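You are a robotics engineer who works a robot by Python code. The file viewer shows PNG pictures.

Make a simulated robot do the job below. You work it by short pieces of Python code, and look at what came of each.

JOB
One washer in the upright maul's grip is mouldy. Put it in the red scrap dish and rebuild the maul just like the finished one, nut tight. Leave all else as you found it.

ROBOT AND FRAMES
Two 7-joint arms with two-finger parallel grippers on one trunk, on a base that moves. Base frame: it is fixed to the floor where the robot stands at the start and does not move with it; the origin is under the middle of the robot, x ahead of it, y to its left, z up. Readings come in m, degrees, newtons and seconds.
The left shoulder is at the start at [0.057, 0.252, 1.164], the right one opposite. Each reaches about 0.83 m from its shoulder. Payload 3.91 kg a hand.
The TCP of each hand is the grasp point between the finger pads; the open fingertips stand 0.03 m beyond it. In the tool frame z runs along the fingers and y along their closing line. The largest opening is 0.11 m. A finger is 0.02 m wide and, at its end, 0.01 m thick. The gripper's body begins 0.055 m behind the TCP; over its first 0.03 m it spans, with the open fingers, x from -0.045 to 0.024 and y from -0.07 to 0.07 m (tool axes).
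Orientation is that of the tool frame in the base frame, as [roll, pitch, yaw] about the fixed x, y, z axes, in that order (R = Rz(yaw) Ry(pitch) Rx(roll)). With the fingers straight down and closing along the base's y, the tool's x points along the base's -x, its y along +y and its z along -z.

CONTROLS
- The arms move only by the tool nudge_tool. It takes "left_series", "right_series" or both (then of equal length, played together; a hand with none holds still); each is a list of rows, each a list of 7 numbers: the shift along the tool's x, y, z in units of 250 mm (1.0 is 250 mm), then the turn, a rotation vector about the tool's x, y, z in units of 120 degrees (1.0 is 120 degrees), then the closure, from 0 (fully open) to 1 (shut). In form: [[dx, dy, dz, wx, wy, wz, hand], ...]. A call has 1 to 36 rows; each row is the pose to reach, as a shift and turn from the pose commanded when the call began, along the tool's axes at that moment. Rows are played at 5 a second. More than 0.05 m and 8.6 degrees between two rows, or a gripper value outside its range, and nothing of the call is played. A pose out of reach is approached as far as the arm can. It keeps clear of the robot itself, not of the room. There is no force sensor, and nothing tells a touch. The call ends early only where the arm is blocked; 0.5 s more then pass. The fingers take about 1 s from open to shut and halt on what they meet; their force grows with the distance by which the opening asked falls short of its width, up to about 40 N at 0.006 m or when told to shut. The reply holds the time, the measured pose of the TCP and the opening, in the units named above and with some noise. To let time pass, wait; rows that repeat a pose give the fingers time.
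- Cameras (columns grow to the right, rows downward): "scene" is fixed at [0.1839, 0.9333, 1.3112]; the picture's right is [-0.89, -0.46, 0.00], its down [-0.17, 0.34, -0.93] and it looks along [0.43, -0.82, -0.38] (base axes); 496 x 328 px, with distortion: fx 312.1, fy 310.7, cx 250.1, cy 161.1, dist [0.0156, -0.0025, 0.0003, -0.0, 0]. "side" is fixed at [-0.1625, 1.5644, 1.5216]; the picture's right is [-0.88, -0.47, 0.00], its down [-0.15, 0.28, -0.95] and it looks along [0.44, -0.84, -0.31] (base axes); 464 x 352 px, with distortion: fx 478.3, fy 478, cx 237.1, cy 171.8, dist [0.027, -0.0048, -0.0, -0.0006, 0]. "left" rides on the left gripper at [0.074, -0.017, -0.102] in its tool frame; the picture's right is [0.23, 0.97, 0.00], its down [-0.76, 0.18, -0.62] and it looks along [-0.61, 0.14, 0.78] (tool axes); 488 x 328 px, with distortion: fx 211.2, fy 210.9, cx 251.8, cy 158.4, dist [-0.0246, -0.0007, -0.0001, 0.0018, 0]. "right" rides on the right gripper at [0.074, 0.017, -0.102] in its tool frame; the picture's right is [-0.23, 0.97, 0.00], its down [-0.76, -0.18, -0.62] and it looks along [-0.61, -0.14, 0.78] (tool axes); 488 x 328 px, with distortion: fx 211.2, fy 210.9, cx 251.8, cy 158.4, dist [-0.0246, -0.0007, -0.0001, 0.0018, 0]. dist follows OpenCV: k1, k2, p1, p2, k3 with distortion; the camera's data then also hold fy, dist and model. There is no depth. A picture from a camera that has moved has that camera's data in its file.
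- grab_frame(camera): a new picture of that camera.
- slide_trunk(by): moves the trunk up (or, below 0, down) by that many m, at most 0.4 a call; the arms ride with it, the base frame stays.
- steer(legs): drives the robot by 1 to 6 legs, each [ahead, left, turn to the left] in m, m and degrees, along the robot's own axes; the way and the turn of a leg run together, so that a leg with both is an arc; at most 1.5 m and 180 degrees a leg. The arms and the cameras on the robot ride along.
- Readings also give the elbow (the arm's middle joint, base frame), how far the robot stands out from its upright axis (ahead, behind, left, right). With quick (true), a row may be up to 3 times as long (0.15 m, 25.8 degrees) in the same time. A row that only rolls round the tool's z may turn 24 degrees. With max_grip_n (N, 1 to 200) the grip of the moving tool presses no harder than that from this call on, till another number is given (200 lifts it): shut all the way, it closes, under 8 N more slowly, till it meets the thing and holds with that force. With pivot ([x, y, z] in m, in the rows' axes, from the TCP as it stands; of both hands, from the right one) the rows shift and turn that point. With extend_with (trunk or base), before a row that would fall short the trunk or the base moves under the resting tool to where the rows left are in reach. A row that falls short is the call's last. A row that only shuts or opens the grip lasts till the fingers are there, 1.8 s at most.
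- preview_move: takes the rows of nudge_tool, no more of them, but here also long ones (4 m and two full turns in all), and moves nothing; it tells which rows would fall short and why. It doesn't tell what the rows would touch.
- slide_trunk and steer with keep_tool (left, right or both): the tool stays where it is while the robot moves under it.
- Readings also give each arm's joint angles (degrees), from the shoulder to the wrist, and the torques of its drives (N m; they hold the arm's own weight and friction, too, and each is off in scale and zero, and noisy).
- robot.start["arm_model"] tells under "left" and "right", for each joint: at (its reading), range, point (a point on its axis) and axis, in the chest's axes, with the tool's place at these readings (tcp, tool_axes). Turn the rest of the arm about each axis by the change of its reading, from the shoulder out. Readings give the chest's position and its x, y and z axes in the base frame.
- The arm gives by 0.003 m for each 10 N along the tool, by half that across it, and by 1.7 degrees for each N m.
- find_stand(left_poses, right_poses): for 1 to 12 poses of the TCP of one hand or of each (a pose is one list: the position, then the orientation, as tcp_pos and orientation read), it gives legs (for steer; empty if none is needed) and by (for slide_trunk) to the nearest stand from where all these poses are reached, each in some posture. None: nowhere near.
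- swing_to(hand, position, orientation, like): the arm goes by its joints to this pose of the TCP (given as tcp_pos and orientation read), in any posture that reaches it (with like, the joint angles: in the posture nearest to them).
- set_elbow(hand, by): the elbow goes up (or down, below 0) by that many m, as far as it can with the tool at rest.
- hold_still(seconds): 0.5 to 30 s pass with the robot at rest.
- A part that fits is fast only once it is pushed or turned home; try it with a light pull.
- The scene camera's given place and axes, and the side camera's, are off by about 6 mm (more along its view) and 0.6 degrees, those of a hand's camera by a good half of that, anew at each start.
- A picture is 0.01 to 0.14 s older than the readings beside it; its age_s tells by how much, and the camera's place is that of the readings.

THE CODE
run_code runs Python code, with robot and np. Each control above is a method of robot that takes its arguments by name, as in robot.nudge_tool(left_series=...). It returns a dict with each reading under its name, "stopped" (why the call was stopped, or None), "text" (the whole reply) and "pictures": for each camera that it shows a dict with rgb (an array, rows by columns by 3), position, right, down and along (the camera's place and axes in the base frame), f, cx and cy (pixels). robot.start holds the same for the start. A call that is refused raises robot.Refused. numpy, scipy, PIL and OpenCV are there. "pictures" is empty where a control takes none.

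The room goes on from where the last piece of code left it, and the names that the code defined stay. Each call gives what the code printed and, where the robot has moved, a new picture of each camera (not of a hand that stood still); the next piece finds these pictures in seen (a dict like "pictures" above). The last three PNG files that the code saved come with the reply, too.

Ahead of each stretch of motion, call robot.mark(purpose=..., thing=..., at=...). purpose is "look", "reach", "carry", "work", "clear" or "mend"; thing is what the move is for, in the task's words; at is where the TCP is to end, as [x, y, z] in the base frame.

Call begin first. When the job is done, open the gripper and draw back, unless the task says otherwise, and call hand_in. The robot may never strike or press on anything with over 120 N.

Request:
begin()

```text
The code runs in /workdir/runs/start0.
t: 0.0
left_tcp_pos: [0.3381, 0.139, 1.2702]
left_orientation: [-179.8, -0.1, 179.9]
left_opening: 0.1101
left_joint angles: [145.0, 33.6, -70.8, 108.3, 129.0, -112.7, 87.5]
left_joint torques: [12.9, -0.47, 5.14, -3.05, 0.04, -0.06, -0.08]
left_elbow: [0.3039, 0.4133, 1.3251]
right_tcp_pos: [0.3974, -0.1697, 1.2759]
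right_orientation: [-180.0, 0.0, 180.0]
right_opening: 0.1099
right_joint angles: [145.8, 35.8, -76.6, 98.7, -56.7, 115.2, -106.3]
right_joint torques: [19.83, 0.09, 8.05, -4.14, 0.12, 0.16, -0.24]
right_elbow: [0.2962, -0.4226, 1.3203]
trunk travel left (down, up): [-0.425, 0.089]
robot x, y, heading: [-0.0014, -0.0, 0.1]
stands out: [0.443, 0.28, 0.484, 0.495]
chest position: [0.0391, -0.0005, 1.1712]
chest axes: [[0.913, 0.0, -0.4079], [0.0, 1.0, 0.0], [0.4079, 0.0, 0.913]]
at 0 s; pictures: scene, right, left, side
```

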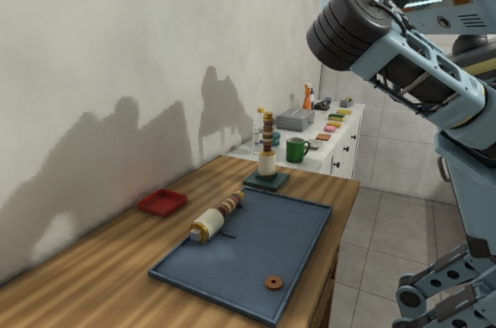

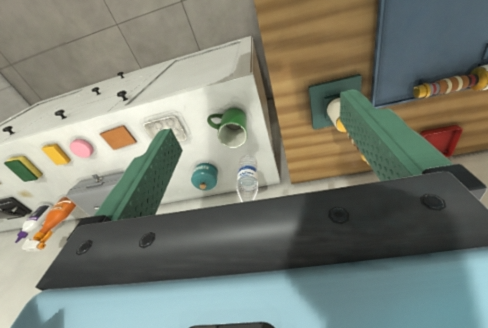

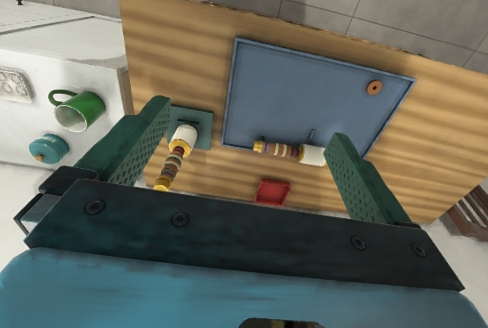

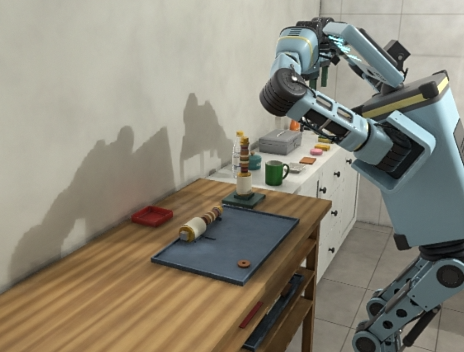

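```python
from PIL import Image
import cv2, pickle
S=robot.start
print(S.keys())
print(S['arm_model'])
P0=S['pictures']
for k,p in P0.items():
    print(k,{a:(b if a!='rgb' else b.shape) for a,b in p.items()})
def crop(p,x0,y0,x1,y1,s,name):
    im=Image.fromarray(p['rgb'][y0:y1,x0:x1]).resize(((x1-x0)*s,(y1-y0)*s),Image.BICUBIC); im.save(name)
crop(P0['scene'],130,90,350,328,5,'a.png')
crop(P0['side'],130,110,340,300,5,'b.png')
crop(P0['left'],130,20,430,220,4,'c.png')
```

```text
dict_keys(['stopped', 'text', 't', 'left_tcp_pos', 'left_orientation', 'left_opening', 'left_joint angles', 'left_joint torques', 'left_elbow', 'right_tcp_pos', 'right_orientation', 'right_opening', 'right_joint angles', 'right_joint torques', 'right_elbow', 'trunk travel left (down, up)', 'robot x, y, heading', 'stands out', 'chest position', 'chest axes', 'pictures', 'arm_model'])
{'left': {'at': [144.99, 33.63, -70.83, 108.32, 129.03, -112.74, 87.48], 'range': [[-66.0, 170.0], [-23.0, 147.0], [-147.0, 147.0], [2.0, 144.0], [-164.0, 164.0], [-115.0, 115.0], [-172.0, 172.0]], 'point': [[0.02, 0.182, 0.0], [0.02, 0.252, 0.0], [0.0677, 0.3073, 0.0681], [0.1799, 0.4127, 0.2455], [0.182, 0.3306, 0.3072], [0.1568, 0.1382, 0.3847], [0.1791, 0.1381, 0.3345]], 'axis': [[0.0, -1.0, 0.0], [-0.819, 0.0, 0.5737], [-0.4777, -0.5538, -0.682], [0.878, -0.2734, -0.393], [0.1206, 0.9207, -0.3712], [-0.9128, -0.0441, -0.4061], [-0.4066, 0.0017, 0.9136]], 'slides': [False, False, False, False, False, False, False], 'tcp': [0.234, 0.1379, 0.2111], 'tool_axes': [[-0.9136, -0.0001, -0.4066], [0.0006, 1.0, -0.0016], [0.4066, -0.0017, -0.9136]]}, 'right': {'at': [145.82, 35.82, -76.65, 98.74, -56.69, 115.16, -106.29], 'range': [[-66.0, 170.0], [-23.0, 147.0], [-147.0, 147.0], [2.0, 144.0], [-164.0, 164.0], [-115.0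, 115.0], [-172.0, 172.0]], 'point': [[0.02, -0.182, 0.0], [0.02, -0.252, 0.0], [0.0655, -0.3104, 0.067], [0.1755, -0.4231, 0.2413], [0.1953, -0.3514, 0.3123], [0.2074, -0.17, 0.415], [0.2298, -0.1699, 0.3648]], 'axis': [[0.0, -1.0, 0.0], [0.8273, 0.0, -0.5617], [0.4555, -0.5852, 0.6709], [-0.8809, -0.1872, 0.4348], [0.0581, 0.8687, 0.4918], [-0.8763, 0.2804, -0.3917], [0.4081, 0.0002, -0.9129]], 'slides': [False, False, False, False, False, False, False], 'tcp': [0.2849, -0.1699, 0.2416], 'tool_axes': [[-0.9129, -0.0001, -0.4081], [-0.0001, 1.0, 0.0001], [0.4081, 0.0002, -0.9129]]}}
scene {'position': array([0.1839, 0.9333, 1.3112]), 'right': array([-0.8878, -0.4602,  0.    ]), 'down': array([-0.1738,  0.3354, -0.9259]), 'along': array([ 0.4261, -0.822 , -0.3777]), 'f': 312.1, 'cx': 250.1, 'cy': 161.1, 'fy': 310.7, 'dist': array([ 0.0156, -0.0025,  0.0003, -0.    ,  0.    ]), 'model': 'radial', 'age_s': 0.056, 'rgb': (328, 496, 3)}
right {'position': array([ 0.3233, -0.1541,  1.3783]), 'right': array([ 2.264e-01,  9.741e-01, -3.000e-04]), 'down': array([ 0.7609, -0.1767,  0.6244]), 'along': array([ 0.6081, -0.1416, -0.7811]), 'f': 211.2, 'cx': 251.8, 'cy': 158.4, 'fy': 210.9, 'dist': array([-0.0246, -0.0007, -0.0001,  0.0018,  0.    ]), 'model': 'radial', 'age_s': 0.041, 'rgb': (328, 488, 3)}
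left {'position': array([0.2646, 0.1198, 1.3719]), 'right': array([-0.227 ,  0.9739, -0.0021]), 'down': array([0.7625, 0.179 , 0.6217]), 'along': array([ 0.6059,  0.1394, -0.7833]), 'f': 211.2, 'cx': 251.8, 'cy': 158.4, 'fy': 210.9, 'dist': array([-0.0246, -0.0007, -0.0001,  0.0018,  0.    ]), 'model': 'radial', 'age_s': 0.027, 'rgb': (328, 488, 3)}
side {'position': array([-0.1625,  1.5644,  1.5216]), 'right': array([-0.8843, -0.4669,  0.    ]), 'down': array([-0.1462,  0.2769, -0.9497]), 'along': array([ 0.4434, -0.8399, -0.3131]), 'f': 478.3, 'cx': 237.1, 'cy': 171.8, 'fy': 478.0, 'dist': array([ 0.027 , -0.0048, -0.    , -0.0006,  0.    ]), 'model': 'radial', 'age_s': 0.078, 'rgb': (352, 464, 3)}
at 0 s; pictures: a.png, b.png, c.png
```

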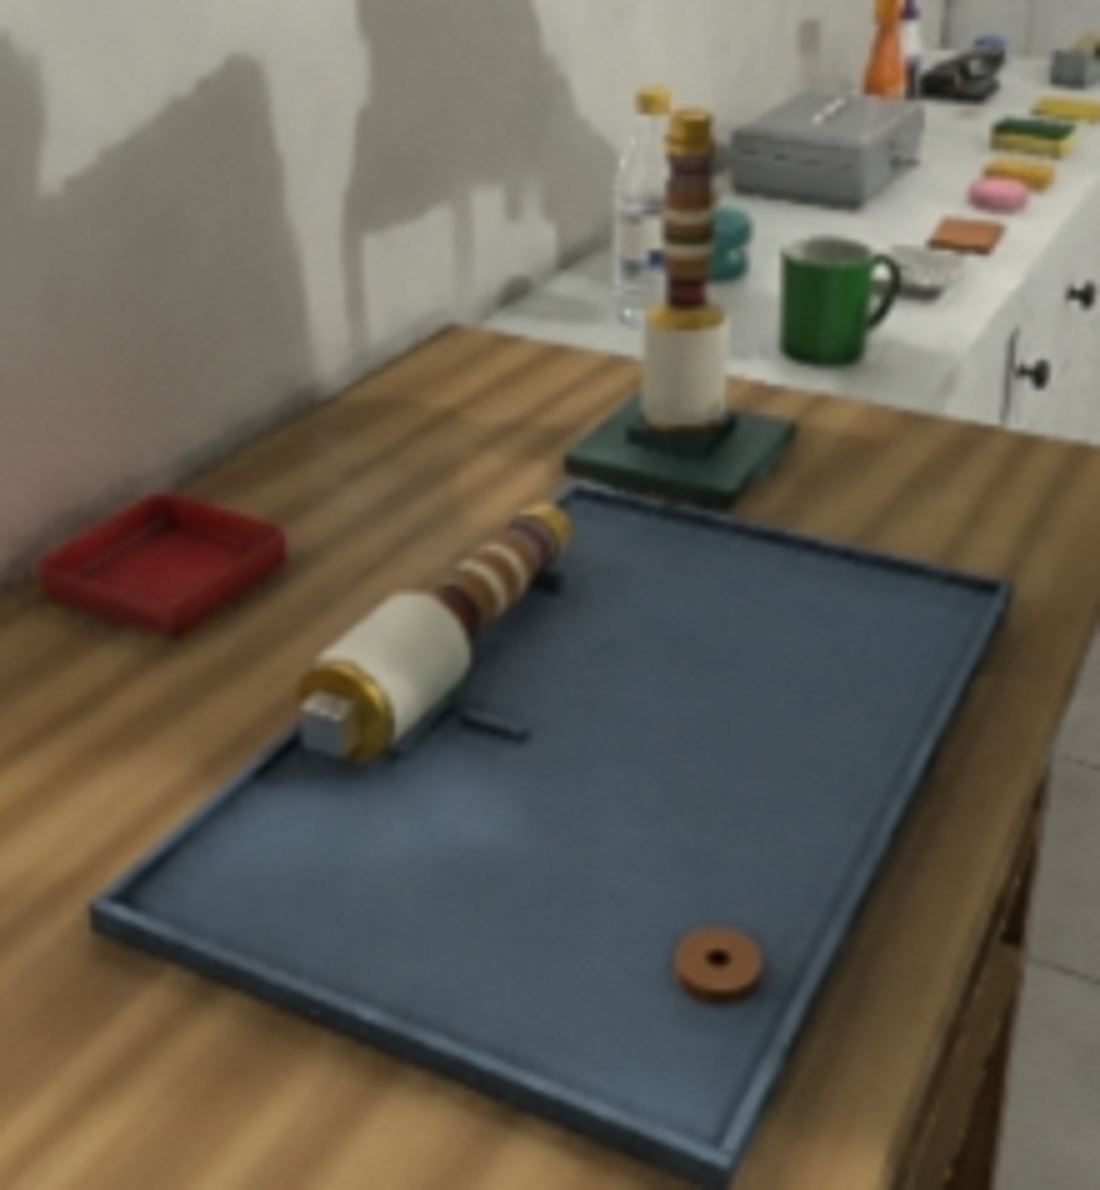

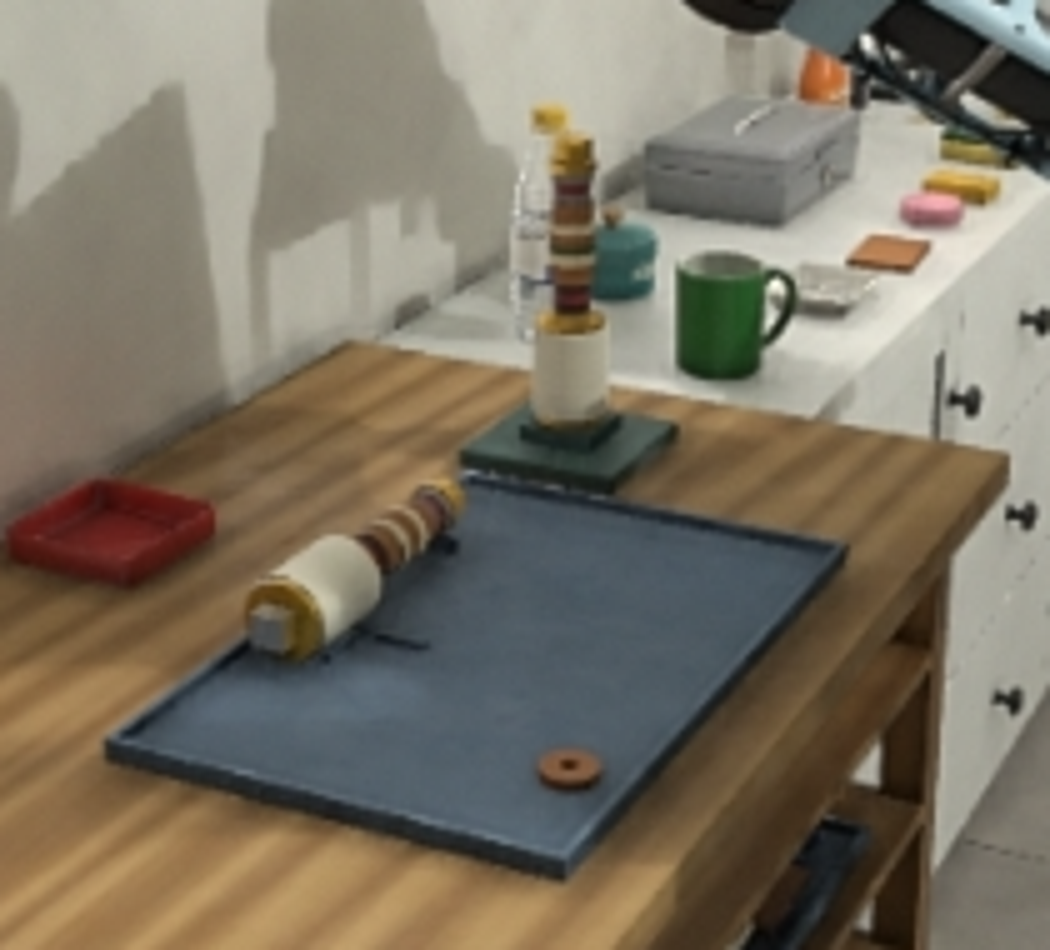

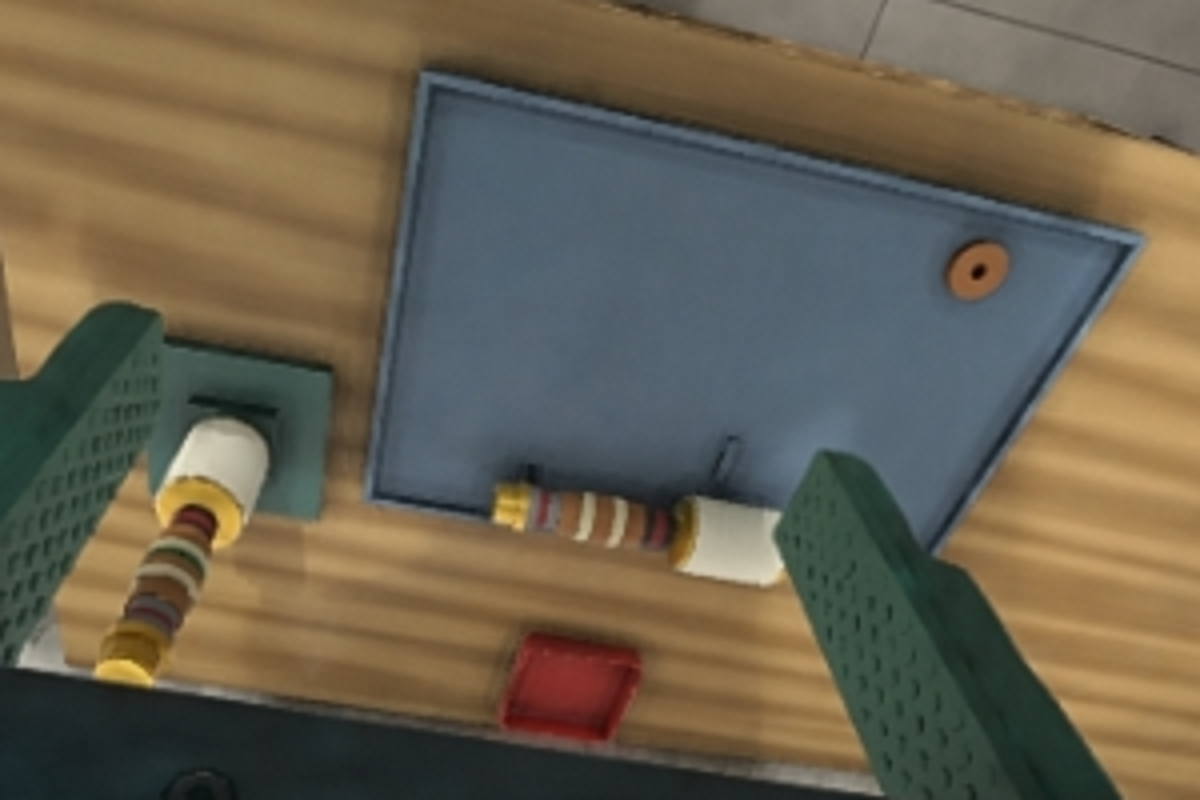

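```python
from scipy.spatial.transform import Rotation as Rot
def avg(cam,n=12):
    ps=[robot.grab_frame(camera=cam)['pictures'][cam] for i in range(n)]
    p=dict(ps[-1]); p['rgbf']=np.mean([q['rgb'].astype(float) for q in ps],0); p['rgb']=p['rgbf'].round().astype(np.uint8)
    for k in ['position','right','down','along']: p[k]=np.mean([q[k] for q in ps],0)
    return p
def Kof(p): return np.array([[p['f'],0,p['cx']],[0,p.get('fy',p['f']),p['cy']],[0,0,1.]])
def Rof(p): return np.array([p['right'],p['down'],p['along']])
def ray(p,u,v):
    x=cv2.undistortPoints(np.array([[[u,v]]],float),Kof(p),np.array(p['dist'],float))[0,0]
    d=Rof(p).T@np.array([x[0],x[1],1]); return np.array(p['position']),d/np.linalg.norm(d)
def proj(p,X):
    X=np.atleast_2d(X); c=(X-p['position'])@Rof(p).T
    uv,_=cv2.projectPoints(c.astype(float),np.zeros(3),np.zeros(3),Kof(p),np.array(p['dist'],float)); return uv[:,0]
def onz(p,u,v,z):
    o,d=ray(p,u,v); return o+d*(z-o[2])/d[2]
def tri(obs):
    A=np.zeros((3,3));b=np.zeros(3);rs=[]
    for p,u,v in obs:
        o,d=ray(p,u,v); M=np.eye(3)-np.outer(d,d); A+=M;b+=M@o; rs.append((o,d))
    X=np.linalg.solve(A,b); return X,[round(float(np.linalg.norm(np.cross(X-o,d))),4) for o,d in rs]
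def crop(p,x0,y0,x1,y1,s,name=None,gam=1.0):
    a=p['rgb'][y0:y1,x0:x1]
    if gam!=1: a=(255*(a/255.)**gam).astype(np.uint8)
    im=Image.fromarray(a).resize(((x1-x0)*s,(y1-y0)*s),Image.LANCZOS)
    if name: im.save(name)
    return im
def hcat(ims,name):
    W=sum(i.width for i in ims);H=max(i.height for i in ims);o=Image.new('RGB',(W,H));x=0
    for i in ims:o.paste(i,(x,0));x+=i.width
    o.save(name)
A0={c:avg(c) for c in ['scene','side','left','right']}
hcat([crop(A0['scene'],250,105,290,185,12),crop(A0['side'],225,128,265,208,12)],'a.png')
crop(A0['left'],145,110,345,200,7,'b.png')
crop(A0['right'],300,55,488,175,7,'c.png')
print(robot.grab_frame(camera='left')['text'])
```

```text
taken
at 0 s; pictures: a.png, b.png, c.png
```

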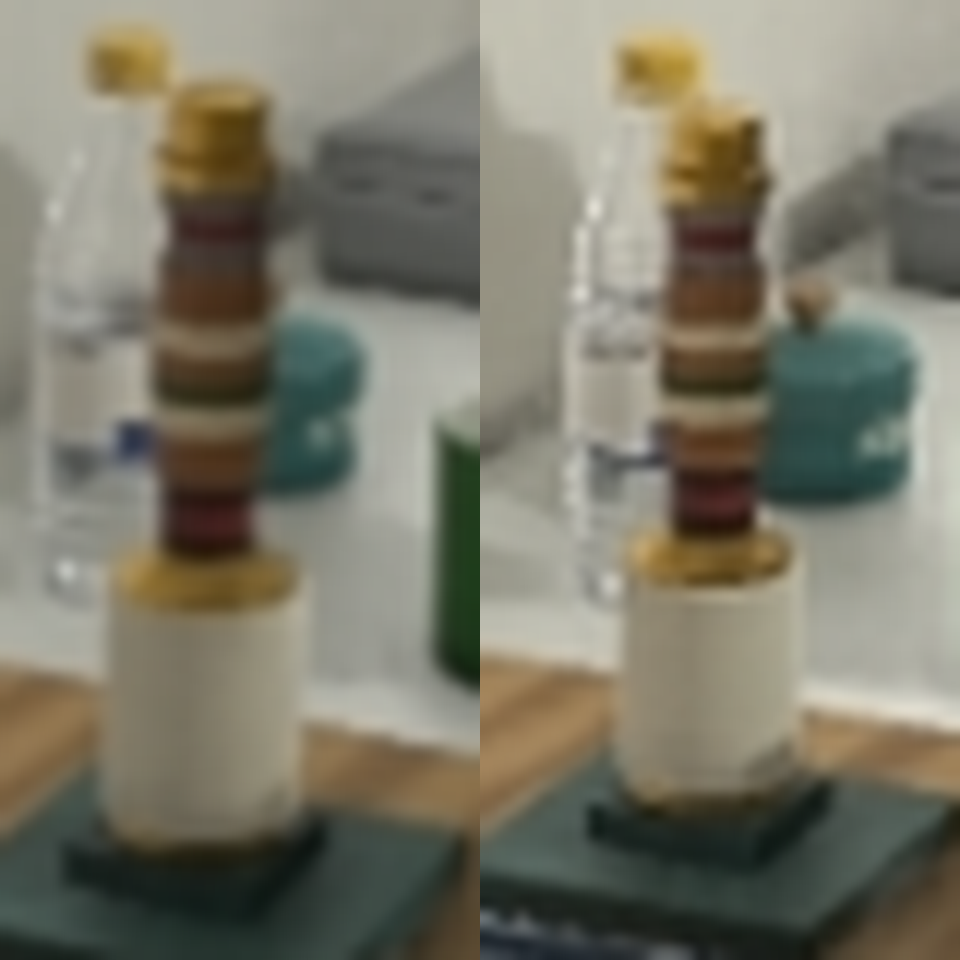

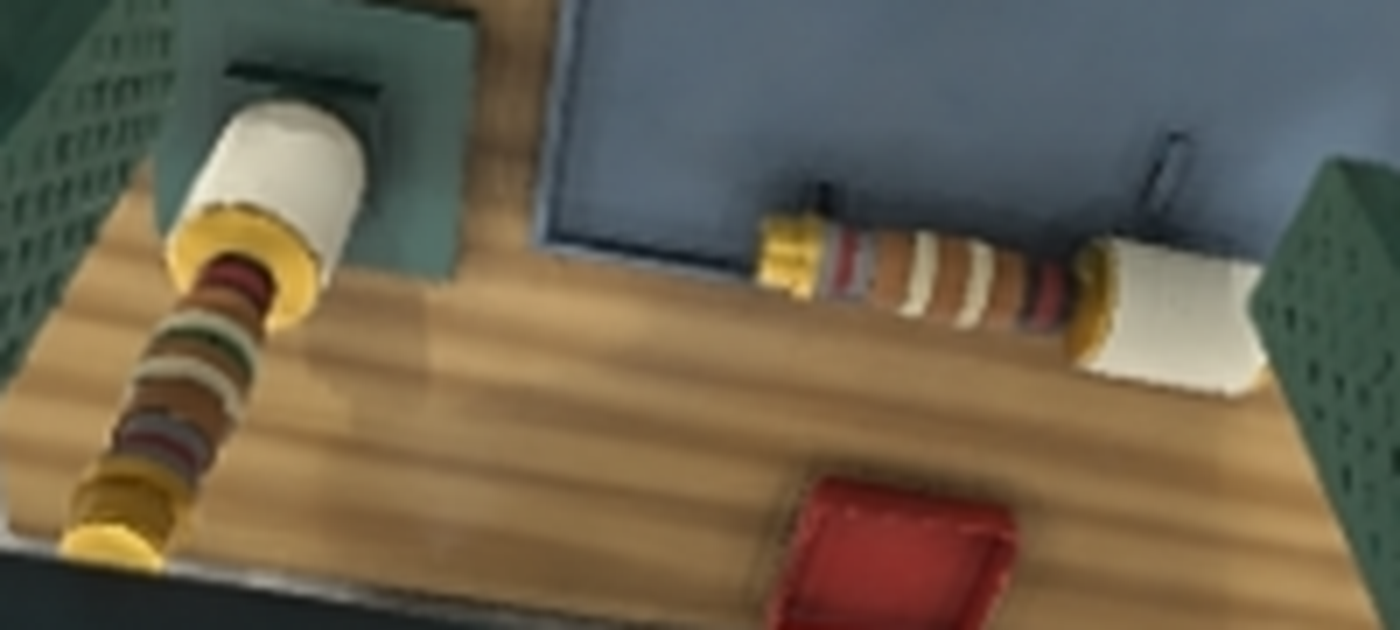

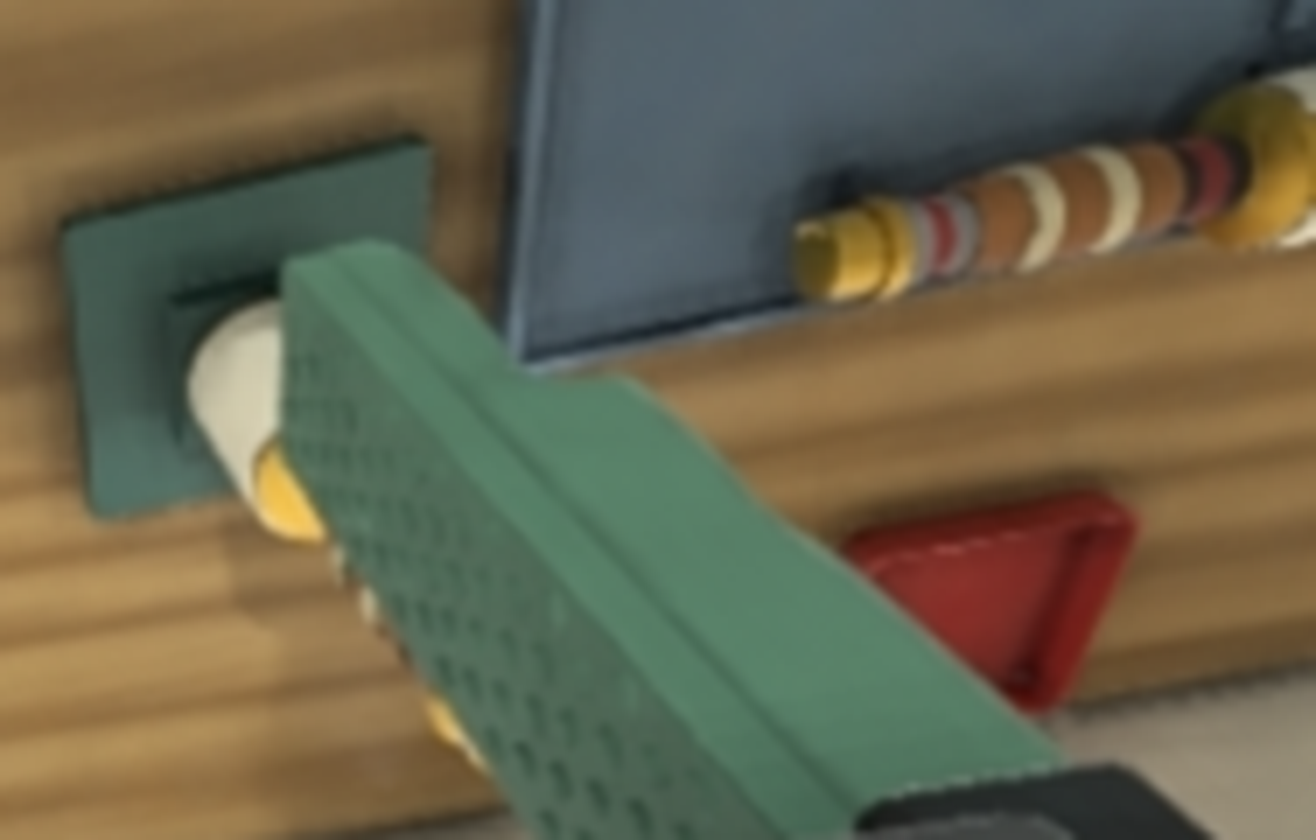

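```python
sc,sd,lf,rt=[A0[c] for c in ['scene','side','left','right']]
def S5(x,y): return (sc,130+x/5-.5,90+y/5-.5)
def D5(x,y): return (sd,130+x/5-.5,110+y/5-.5)
def L4(x,y): return (lf,130+x/4-.5,20+y/4-.5)
def R7(x,y): return (rt,300+x/7-.5,55+y/7-.5)
def L7(x,y): return (lf,145+x/7-.5,110+y/7-.5)
pts={'spare':[S5(718,958),D5(569,765),L4(978,271)],
'nuttop':[(sc,267.7,112.8),(sd,244.1,136.8),(lf,160.6,187.8)],
'tray near-left':[S5(730,1165),D5(568,862),L4(1145,235)],
'tray near-right':[S5(1010,582),D5(848,543),L4(422,72)],
'tray far-right':[S5(572,483),D5(465,474),L4(365,500),R7(512,372)],
'stand near-left':[S5(733,488),D5(612,474),L7(478,18),R7(432,145)],
'stand near-right':[S5(795,420),D5(679,423),R7(62,232)],
'stand far-left':[S5(566,458),D5(460,452),L7(452,280)],
'dish near-left':[S5(175,610),D5(135,560),L4(642,655),R7(1135,510)],
'dish near-right':[S5(285,530),D5(214,505),L4(528,636),R7(850,545)],
'dish far-left':[S5(40,565),D5(8,528),L4(612,740)],
'dish far-right':[S5(160,495),D5(100,480),L4(500,725)],
'headtop':[(sc,250+208/12-.5,105+570/12-.5),(sd,225+232/12-.5,128+552/12-.5),L7(243,265)],
'fin nut end':[L7(762,255),R7(815,258)],
}
for k,o in pts.items(): print(k,*[np.round(x,4) for x in tri(o)])
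```

```text
spare [0.3821 0.468  0.8398] [0.0094 0.0129 0.0038]
nuttop [0.6115 0.0105 1.0777] [0.015  0.0174 0.0024]
tray near-left [0.3372 0.5581 0.839 ] [0.0081 0.012  0.0042]
tray near-right [0.3516 0.1025 0.8405] [0.0107 0.0126 0.0032]
tray far-right [0.6468 0.1125 0.8397] [0.0129 0.0177 0.0032 0.0032]
stand near-left [0.5443 0.0743 0.8439] [0.0119 0.017  0.0038 0.0017]
stand near-right [ 0.5502 -0.0547  0.8407] [0.0124 0.0155 0.0034]
stand far-left [0.6727 0.0776 0.84  ] [0.0155 0.0163 0.0011]
dish near-left [0.7587 0.3722 0.8481] [0.0107 0.016  0.0084 0.0025]
dish near-right [0.7627 0.2673 0.8446] [0.0096 0.0214 0.0086 0.0058]
dish far-left [0.8625 0.3764 0.8529] [0.0145 0.0166 0.0035]
dish far-right [0.8682 0.2684 0.8492] [0.0143 0.0156 0.0022]
headtop [0.6114 0.0108 0.9365] [0.0139 0.0163 0.0026]
fin nut end [0.6075 0.2032 0.8657] [0.0019 0.0019]
at 0 s; pictures: none, as the robot has not moved
```

```python
D=[180,0,180]
def fs(**k):
    try:
        r=robot.find_stand(**k); print(r['text'])
    except Exception as e: print('ERR',e)
fs(right_poses=[[0.611,0.011,1.09]+D,[0.611,0.011,1.16]+D])
fs(left_poses=[[0.611,0.011,1.02]+D,[0.611,0.011,1.14]+D,[0.382,0.468,0.865]+D,[0.45,0.2,0.865]+D])
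fs(left_poses=[[0.81,0.32,0.875]+D])
fs(left_poses=[[0.611,0.011,1.02]+D,[0.611,0.011,1.14]+D,[0.382,0.468,0.865]+D,[0.45,0.2,0.865]+D,[0.81,0.32,0.875]+D],right_poses=[[0.611,0.011,1.09]+D,[0.611,0.011,1.16]+D])
for pitch in [20,30,45]:
    R=Rot.from_euler('y',-pitch,degrees=True)*Rot.from_euler('xyz',D,degrees=True)
    print(pitch,R.as_matrix()[:,2]); fs(left_poses=[[0.80,0.32,0.875]+list(R.as_euler('xyz',degrees=True))])
for z in [0.83]:
    print([onz(lf,u,v,z).round(3) for u,v in [(280,20),(350,38),(420,56)]])
crop(sd,280,150,464,352,5,'a.png',0.7)
```

```text
legs: [[0.0, 0.0, 30.0]]
by: 0.0
legs: [[0.0, 0.0, -30.0]]
by: 0.0
legs: [[0.0, 0.225, 0.0], [0.0, 0.0, -60.0]]
by: -0.1
legs: None
by: None
20 [ 3.42020143e-01  1.22464680e-16 -9.39692621e-01]
legs: [[0.0, 0.075, 0.0], [0.0, 0.0, -60.0]]
by: -0.1
30 [ 5.00000000e-01  1.22464680e-16 -8.66025404e-01]
legs: [[0.0, 0.075, 0.0], [0.0, 0.0, -30.0]]
by: -0.1
45 [ 7.07106781e-01  1.22464680e-16 -7.07106781e-01]
legs: [[0.0, 0.0, -30.0]]
by: -0.1
[array([0.296, 0.188, 0.83 ]), array([0.292, 0.354, 0.83 ]), array([0.287, 0.536, 0.83 ])]
at 0 s; pictures: scene, side, a.png
```

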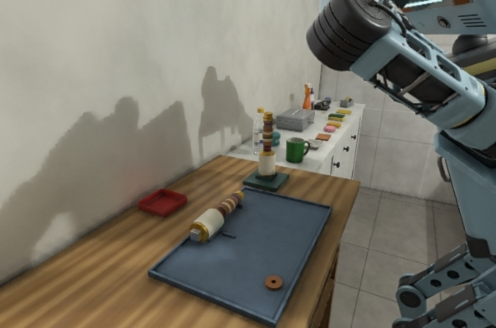

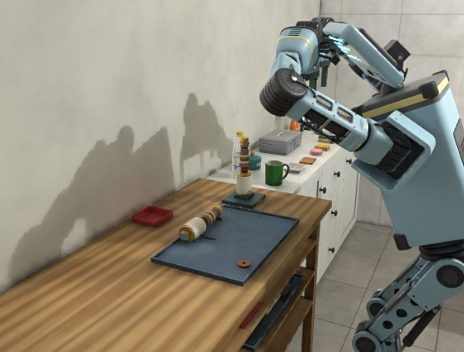

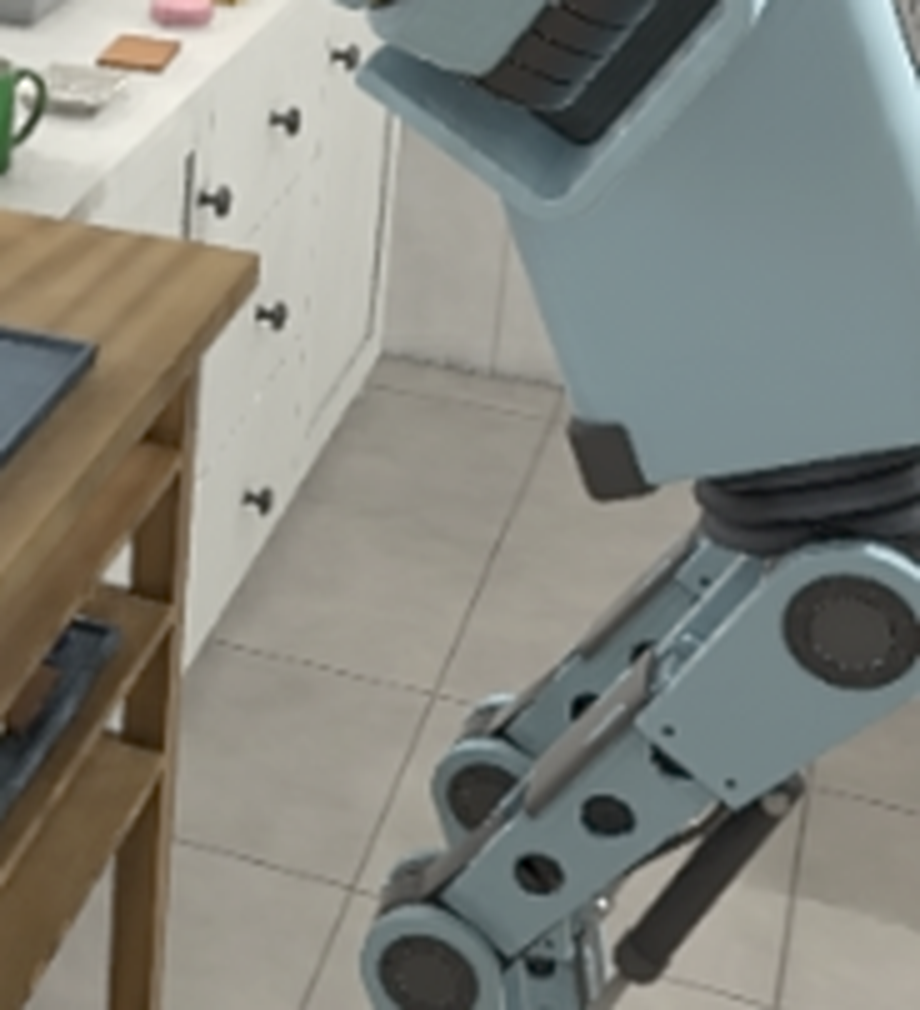

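```python
from scipy.optimize import least_squares
AM=S['arm_model']
def fk_chest(h,q):
    m=AM[h]; R=np.eye(3); t=np.zeros(3); pts=[]
    for i in range(7):
        a=np.array(m['axis'][i]);a=a/np.linalg.norm(a);p=np.array(m['point'][i])
        pts.append(R@p+t)
        Ri=Rot.from_rotvec(a*np.radians(q[i]-m['at'][i])).as_matrix()
        t=R@(p-Ri@p)+t; R=R@Ri
    TA=np.array(m['tool_axes']).T
    return R@np.array(m['tcp'])+t, R@TA, pts
def fk(h,q,st):
    C=np.array(st['chest axes']).T; c=np.array(st['chest position'])
    p,R,pts=fk_chest(h,q); return C@p+c,C@R,[C@x+c for x in pts]
print(fk('left',S['left_joint angles'],S))
def Rm(e): return Rot.from_euler('xyz',e,degrees=True).as_matrix()
def eul(R): return Rot.from_matrix(R).as_euler('xyz',degrees=True)
def down(yaw=0,tilt=0):
    # fingers down, yaw about z, tilted forward by tilt
    return (Rot.from_euler('z',yaw,degrees=True)*Rot.from_euler('y',-tilt,degrees=True)).as_matrix()@Rm([180,0,180])
cmd={h:[np.array(S[h+'_tcp_pos']),Rm(S[h+'_orientation'])] for h in ['left','right']}
grip={'left':0.,'right':0.}
def row(h,p,R,g):
    p0,R0=cmd[h]
    return list(R0.T@(np.array(p)-p0)/0.25)+list(np.degrees(Rot.from_matrix(R0.T@R).as_rotvec())/120)+[float(g)]
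def pv(h,poses):
    try:
        r=robot.preview_move(**{h+'_series':[row(h,p,R,0) for p,R in poses]}); print(r['text'])
    except Exception as e: print('ERR',e)
for yaw in [0,30]:
    pv('right',[([0.611,0.011,1.16],down(yaw)),([0.611,0.011,1.09],down(yaw))])
pv('left',[([0.611,0.011,1.14],down(-20)),([0.611,0.011,1.02],down(-20))])
pv('left',[([0.382,0.468,0.95],down(0)),([0.382,0.468,0.865],down(0))])
pv('left',[([0.8,0.32,0.95],down(0,45)),([0.8,0.32,0.87],down(0,45))])
```

```text
(array([0.33888494, 0.13708995, 1.26868672]), array([[-9.99969792e-01, -2.32986688e-04, -5.50530912e-04],
       [-2.29098147e-04,  9.99997760e-01, -2.70464667e-03],
       [ 5.50981741e-04, -2.71018846e-03, -9.99967601e-01]]), [array([0.05736 , 0.1815  , 1.163042]), array([0.05736 , 0.2515  , 1.163042]), array([0.12870546, 0.30675646, 1.20578779]), array([0.30352247, 0.41205097, 1.32205773]), array([0.330552  , 0.32995778, 1.37757022]), array([0.33904538, 0.13758082, 1.45867322]), array([0.3389771 , 0.13742564, 1.40374449])])
right hand would fall short: row 1 (row 1: the arm would meet the robot's body; short by 0.004 m and 0.0 degrees; another posture of the arm reaches the last pose; with extend_with the robot looks for a place from which the rows are in reach)
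right hand would fall short: row 1 (row 1: the arm would meet the robot's body; short by 0.004 m and 0.0 degrees; another posture of the arm reaches the last pose; with extend_with the robot looks for a place from which the rows are in reach)
every row is in reach
every row is in reach
every row is in reach
at 0 s; pictures: scene, side
```

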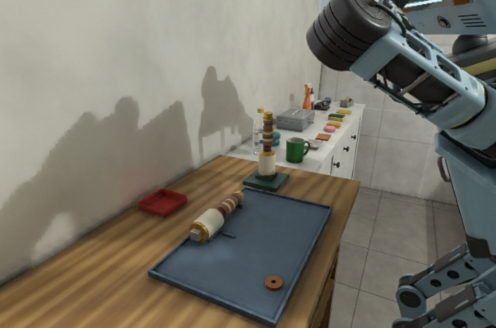

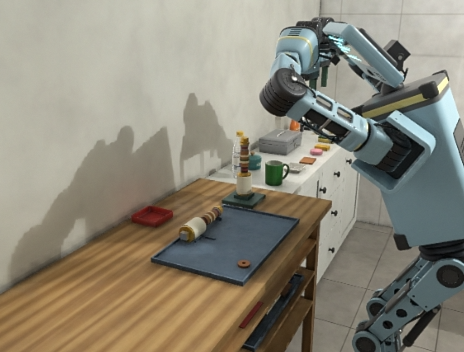

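```python
from scipy.spatial.transform import Slerp
from scipy.interpolate import PchipInterpolator
def G(w): return float(np.clip(1-w/0.11,0,1))
def plan(h,wps,n=None,v=0.04,w=7.5,blend=0.03,ease=True):
    """wps: list of (p,yaw,tilt,g); smooth path with rounded corners. returns list of (p,R,g,state)"""
    st0=np.array(list(cmd[h][0])+[ang[h][0],ang[h][1],grip[h]])
    W=[st0]+[np.array(list(p)+[y,t,g],float) for p,y,t,g in wps]
    def L(a,b): return max(np.linalg.norm(a[:3]-b[:3])/v,np.hypot(a[3]-b[3],a[4]-b[4])/w,1e-6)
    pts=[W[0]]
    for i in range(1,len(W)-1):
        a,b,c=W[i-1],W[i],W[i+1]
        bl=blend[i-1] if isinstance(blend,(list,tuple)) else blend
        fa=min(0.5,bl/max(np.linalg.norm(a[:3]-b[:3]),1e-6)); fc=min(0.5,bl/max(np.linalg.norm(c[:3]-b[:3]),1e-6))
        p0=b+(a-b)*fa;p2=b+(c-b)*fc
        for s in np.linspace(0,1,12): pts.append((1-s)**2*p0+2*s*(1-s)*b+s*s*p2)
    pts.append(W[-1]); pts=np.array(pts)
    s=np.r_[0,np.cumsum([L(pts[i],pts[i+1]) for i in range(len(pts)-1)])]
    tot=s[-1]
    ramp=2.0 if ease else 0
    if n is None: n=max(1,int(np.ceil(tot+ramp)))
    tt=np.linspace(0,n,400); r=min(ramp,n/2)
    vel=np.minimum(1,np.minimum(tt,n-tt)/r) if r>0 else np.ones_like(tt)
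    pos=np.r_[0,np.cumsum((vel[1:]+vel[:-1])/2)]; pos=pos/pos[-1]*tot
    ss=np.interp(np.arange(1,n+1),tt,pos)
    return np.array([np.interp(ss,s,pts[:,k]) for k in range(6)]).T
ang={'left':[0.,0.],'right':[0.,0.]}
def rows_of(h,states): return [row(h,s[:3],down(s[3],s[4]),np.clip(s[5],0,1)) for s in states]
last=S
def show(r,hs):
    for h in hs:
        e=np.degrees(Rot.from_matrix(Rm(r[h+'_orientation'])@cmd[h][1].T).as_rotvec())
        print(h,'pos',r[h+'_tcp_pos'],'err mm',((np.array(r[h+'_tcp_pos'])-cmd[h][0])*1000).round(1),'rot err',e.round(1),'open',r[h+'_opening'],'q',r[h+'_joint angles'])
    print('t',r['t'],'stopped',r['stopped'],'chest',r['chest position'],'base',r['robot x, y, heading'])
def play(st,quiet=False,**kw):
    global last
    n=len(next(iter(st.values())))
    for i in range(0,n,36):
        r=robot.nudge_tool(**{h+'_series':rows_of(h,s[i:i+36]) for h,s in st.items()},**kw); last=r
        for h,s in st.items():
            e=s[i:i+36][-1]; cmd[h]=[e[:3].copy(),down(e[3],e[4])]; ang[h]=[e[3],e[4]]; grip[h]=e[5]
        if r['stopped']: print(r['text']); show(r,st.keys()); raise RuntimeError('stopped')
    if not quiet: show(r,st.keys())
    return r
def both(a,b,**k):
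    n=max(len(plan('left',a,**k)),len(plan('right',b,**k)))
    return {'left':plan('left',a,n=n,**k),'right':plan('right',b,n=n,**k)}
def prev(st):
    r=robot.preview_move(**{h+'_series':rows_of(h,s[-36:]) for h,s in st.items()}); print(r['text']); return r
def ik(h,p,R,q0,st=None):
    st=st or last
    rg=np.array(AM[h]['range'])
    def f(q):
        pp,RR,_=fk(h,q,st); return np.r_[(pp-p)*1000,np.degrees(Rot.from_matrix(RR@R.T).as_rotvec())*5,(q-q0)*0.01]
    q0=np.clip(np.array(q0,float),rg[:,0]+.1,rg[:,1]-.1)
    s=least_squares(f,q0,bounds=(rg[:,0],rg[:,1])); return s.x.round(1),np.linalg.norm(s.fun[:6]).round(2)
st=both([([0.50,0.28,1.04],0,0,0)],[([0.535,-0.04,1.14],30,0,0)])
print(len(st['left'])); prev(st)
print(ik('right',np.array([0.611,0.011,1.09]),down(0),S['right_joint angles']))
print(ik('left',np.array([0.611,0.011,1.09]),down(0),S['left_joint angles']))
st2=both([([0.50,0.28,1.04],0,0,0),([0.50,0.28,1.039],0,0,0)],[([0.535,-0.04,1.14],30,0,0),([0.611,0.011,1.13],0,0,0),([0.611,0.011,1.09],0,0,0)]); prev(st2)
```

```text
10
every row is in reach
(array([ 127.4,   -6.6,  -94.1,   38.4,  -77.3,   96.9, -134.7]), np.float64(0.01))
(array([127.3,  -1.6, -93.3,  44.7, 102. , -96.8,  46.6]), np.float64(0.01))
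every row is in reach
at 0 s; pictures: scene, side
```

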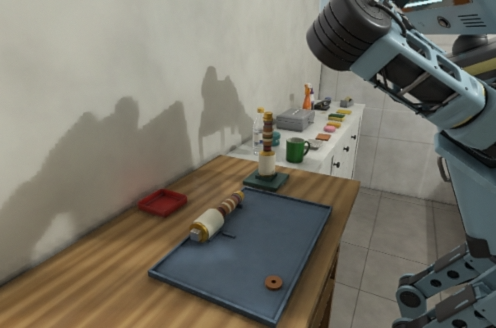

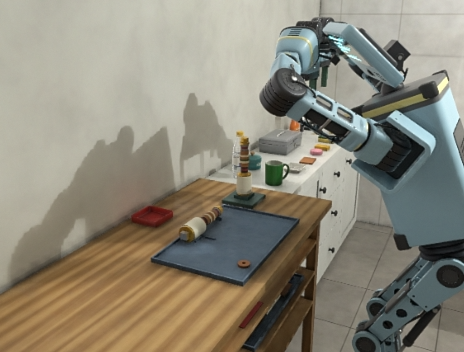

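```python
robot.mark(purpose='reach',thing='nut of the upright maul',at=[0.53,-0.01,1.13])
st=both([([0.50,0.28,1.04],0,0,0)],[([0.53,-0.01,1.13],0,0,0)])
r=prev(st)
if 'every row' in r['text']:
    r=play(st)
    A1={c:avg(c) for c in ['scene','side','left','right']}
    crop(A1['right'],200,70,320,200,8,'a.png',0.8)
    crop(A1['left'],150,90,350,190,7,'b.png',0.8)
```

```text
every row is in reach
left pos [0.4996, 0.2783, 1.0387] err mm [-0.4 -1.7 -1.3] rot err [-0.2  0.1 -0.1] open 0.1101 q [122.8, 52.2, -90.9, 102.3, 96.8, -94.8, 50.3]
right pos [0.5306, -0.012, 1.1309] err mm [ 0.6 -2.   0.9] rot err [-0.  0.  0.] open 0.1099 q [134.1, 8.6, -93.1, 72.1, -70.9, 96.1, -116.0]
t 2.5 stopped None chest [0.0375, -0.0007, 1.1734] base [-0.0014, -0.0, 0.1]
at 2 s; pictures: scene, right, left, side, a.png, b.png
```

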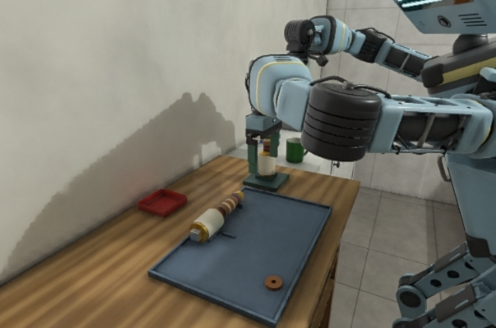

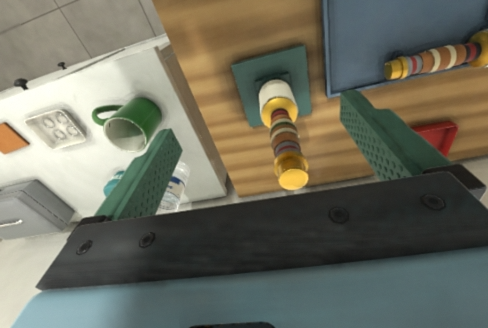

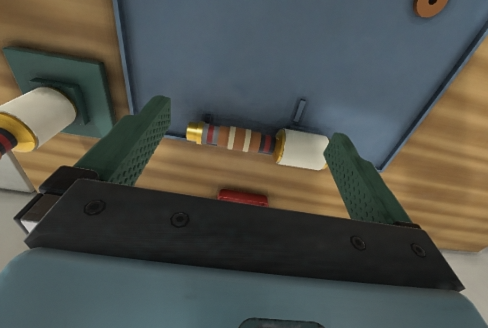

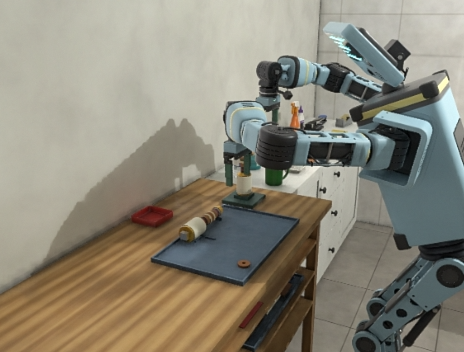

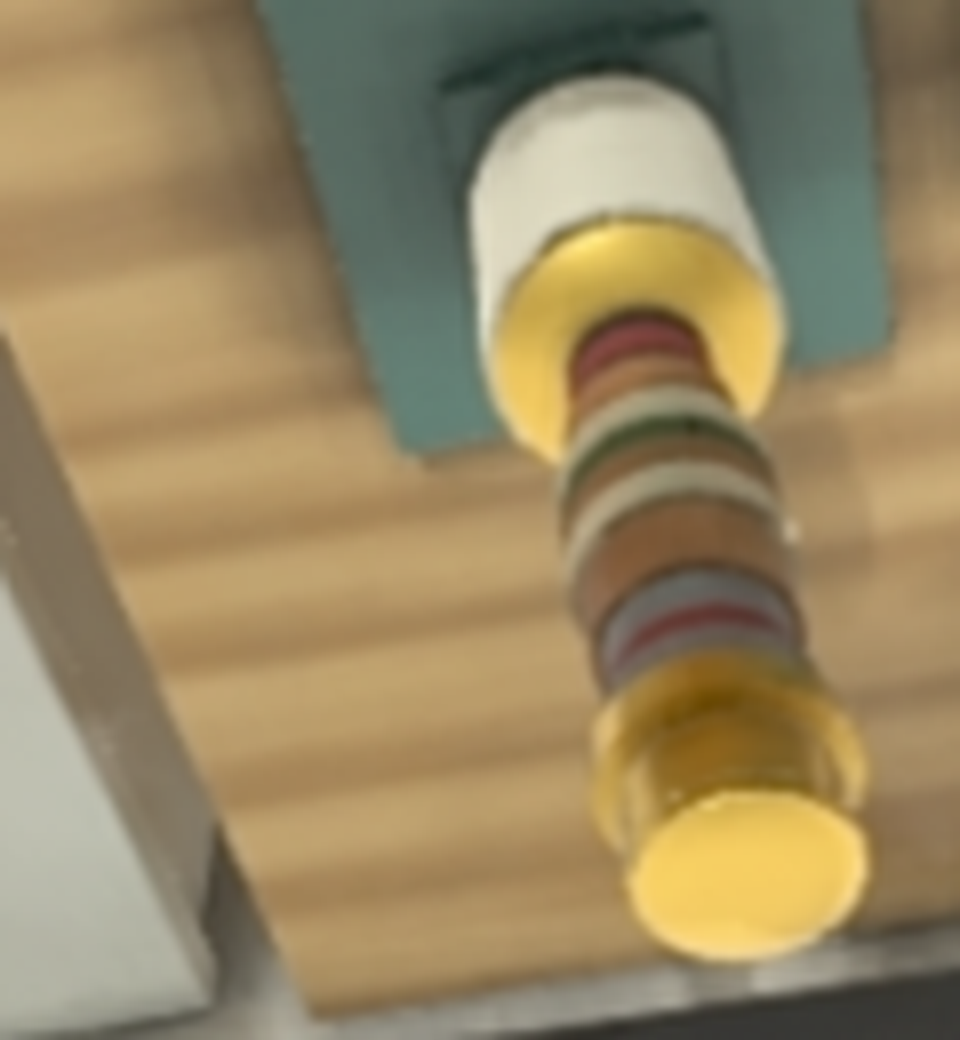

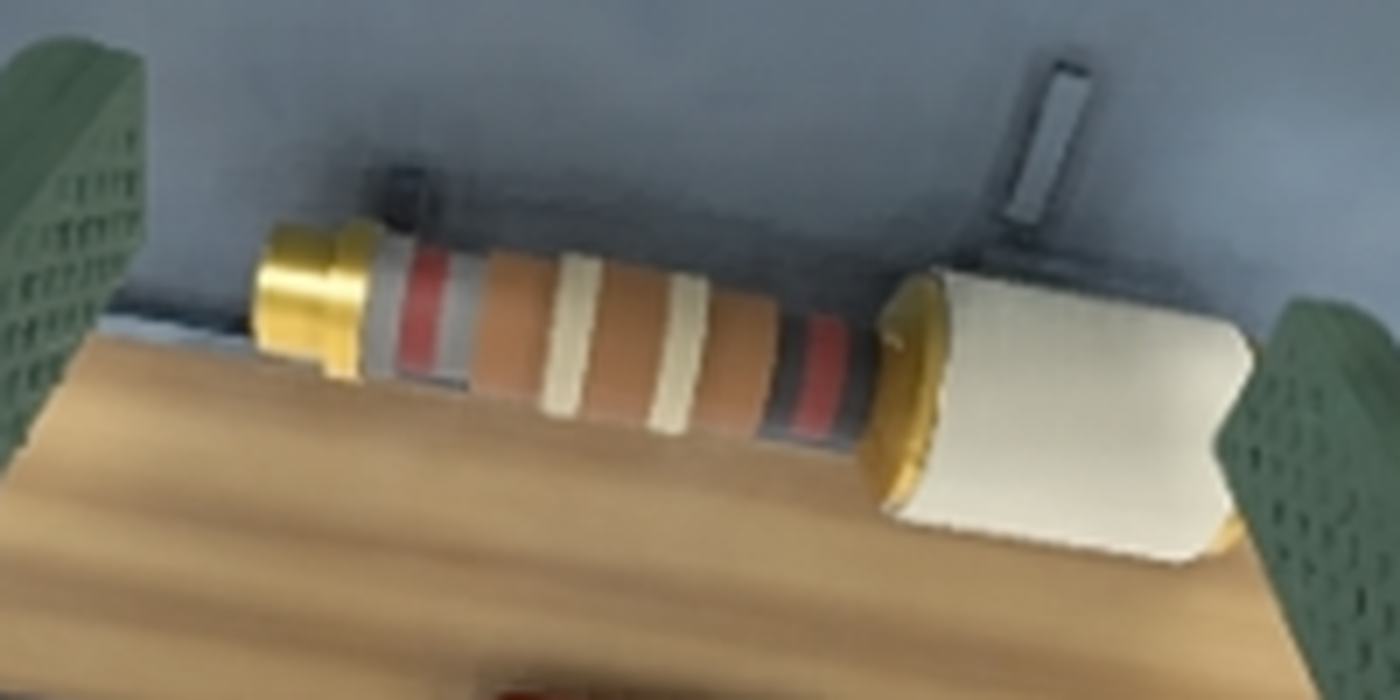

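```python
from scipy.ndimage import map_coordinates, gaussian_filter
from PIL import ImageDraw
def circ(c,r,th): return np.c_[c[0]+r*np.cos(th),c[1]+r*np.sin(th),np.full(len(th),c[2])]
def samp(p,uv):
    im=p.get('rgbf',p['rgb'].astype(float))
    return np.stack([map_coordinates(im[...,k],[uv[...,1],uv[...,0]],order=3,mode='nearest') for k in range(3)],-1)
def edges(p,c,r,th=None,w=2.5,minmag=6):
    if th is None: th=np.linspace(0,2*np.pi,48,endpoint=False)
    uv=proj(p,circ(c,r,th)); t=proj(p,circ(c,r,th+0.01))-uv; t/=np.linalg.norm(t,axis=1)[:,None]; nn=np.c_[t[:,1],-t[:,0]]
    s=np.arange(-w-.5,w+.51,0.1)
    v=samp(p,uv[:,None,:]+nn[:,None,:]*s[None,:,None])
    g=np.linalg.norm(v[:,10:]-v[:,:-10],axis=2); s2=s[5:-5]
    i=g.argmax(1); ok=(g.max(1)>minmag)&(i>0)&(i<len(s2)-1)
    return (uv+nn*s2[i][:,None])[ok]
def rays(p,uv):
    x=cv2.undistortPoints(np.array(uv,float).reshape(-1,1,2),Kof(p),np.array(p['dist'],float))[:,0]
    return np.c_[x,np.ones(len(x))]@Rof(p)
def onzs(p,uv,z):
    d=rays(p,uv); o=np.array(p['position']); return o+d*((z-o[2])/d[:,2])[:,None]
def fitc(p,c,r,th=None,w=2.5,it=3,fixr=False,minmag=6):
    c=np.array(c,float)
    for k in range(it):
        uv=edges(p,c,r,th,w if k==0 else min(w,1.5),minmag); X=onzs(p,uv,c[2])
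        s=least_squares(lambda x:(np.hypot(X[:,0]-x[0],X[:,1]-x[1])-(r if fixr else x[2]))*1000,[c[0],c[1],r],loss='soft_l1',f_scale=0.15)
        c[:2]=s.x[:2]
        if not fixr: r=s.x[2]
    return c,r,uv,np.median(abs(s.fun))
def overlay(p,box,s,circs=(),pts=(),name=None,gam=0.85):
    im=crop(p,*box,s,None,gam); d=ImageDraw.Draw(im)
    for c,r in circs:
        uv=(proj(p,circ(c,r,np.linspace(0,2*np.pi,60)))+.5-box[:2])*s
        d.line([tuple(x) for x in uv],fill=(0,255,255),width=1)
    for q in pts:
        x,y=(np.array(q)+.5-box[:2])*s; d.ellipse([x-1.5,y-1.5,x+1.5,y+1.5],fill=(255,0,255))
    if name: im.save(name)
    return im
r1=A1['right']; l1=A1['left']
print(tri([(r1,200+748/8-.5,70+876/8-.5),(lf,160.6,187.8)]))
c0=onz(r1,200+748/8-.5,70+876/8-.5,1.078); c,r,uv,e=fitc(r1,c0,0.0155); print(c,r,e)
overlay(r1,(250,100,330,200),10,[(c,r)],uv,'a.png')
# finished maul bands along top line
def L1(x,y): return (150+x/7-.5,90+y/7-.5)
for nm,(x,y) in dict(end=(253,290),fl0=(335,297),fl1=(368,300),g=(402,303),r=(440,307),g2=(478,311),b=(553,322),c=(595,326),b2=(668,335),c2=(705,340),b3=(773,348),k=(810,353),r2=(845,358),k2=(878,362)).items():
    print(nm,onz(l1,*L1(x,y),0.8657+0.015).round(4))
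crop(l1,180,112,290,162,13,'b.png')
```

```text
(array([0.60406794, 0.0120282 , 1.08291093]), [0.0014, 0.0014])
[0.61147859 0.01259863 1.078     ] 0.014962736137393037 0.1298850095223904
end [0.5992 0.205  0.8807]
fl0 [0.5971 0.2216 0.8807]
fl1 [0.5963 0.2283 0.8807]
g [0.5954 0.2352 0.8807]
r [0.5946 0.2429 0.8807]
g2 [0.5938 0.2507 0.8807]
b [0.593  0.2662 0.8807]
c [0.5919 0.2748 0.8807]
b2 [0.5907 0.29   0.8807]
c2 [0.5901 0.2978 0.8807]
b3 [0.5888 0.3122 0.8807]
k [0.5883 0.32   0.8807]
r2 [0.5878 0.3275 0.8807]
k2 [0.5872 0.3346 0.8807]
at 2 s; pictures: a.png, b.png
```

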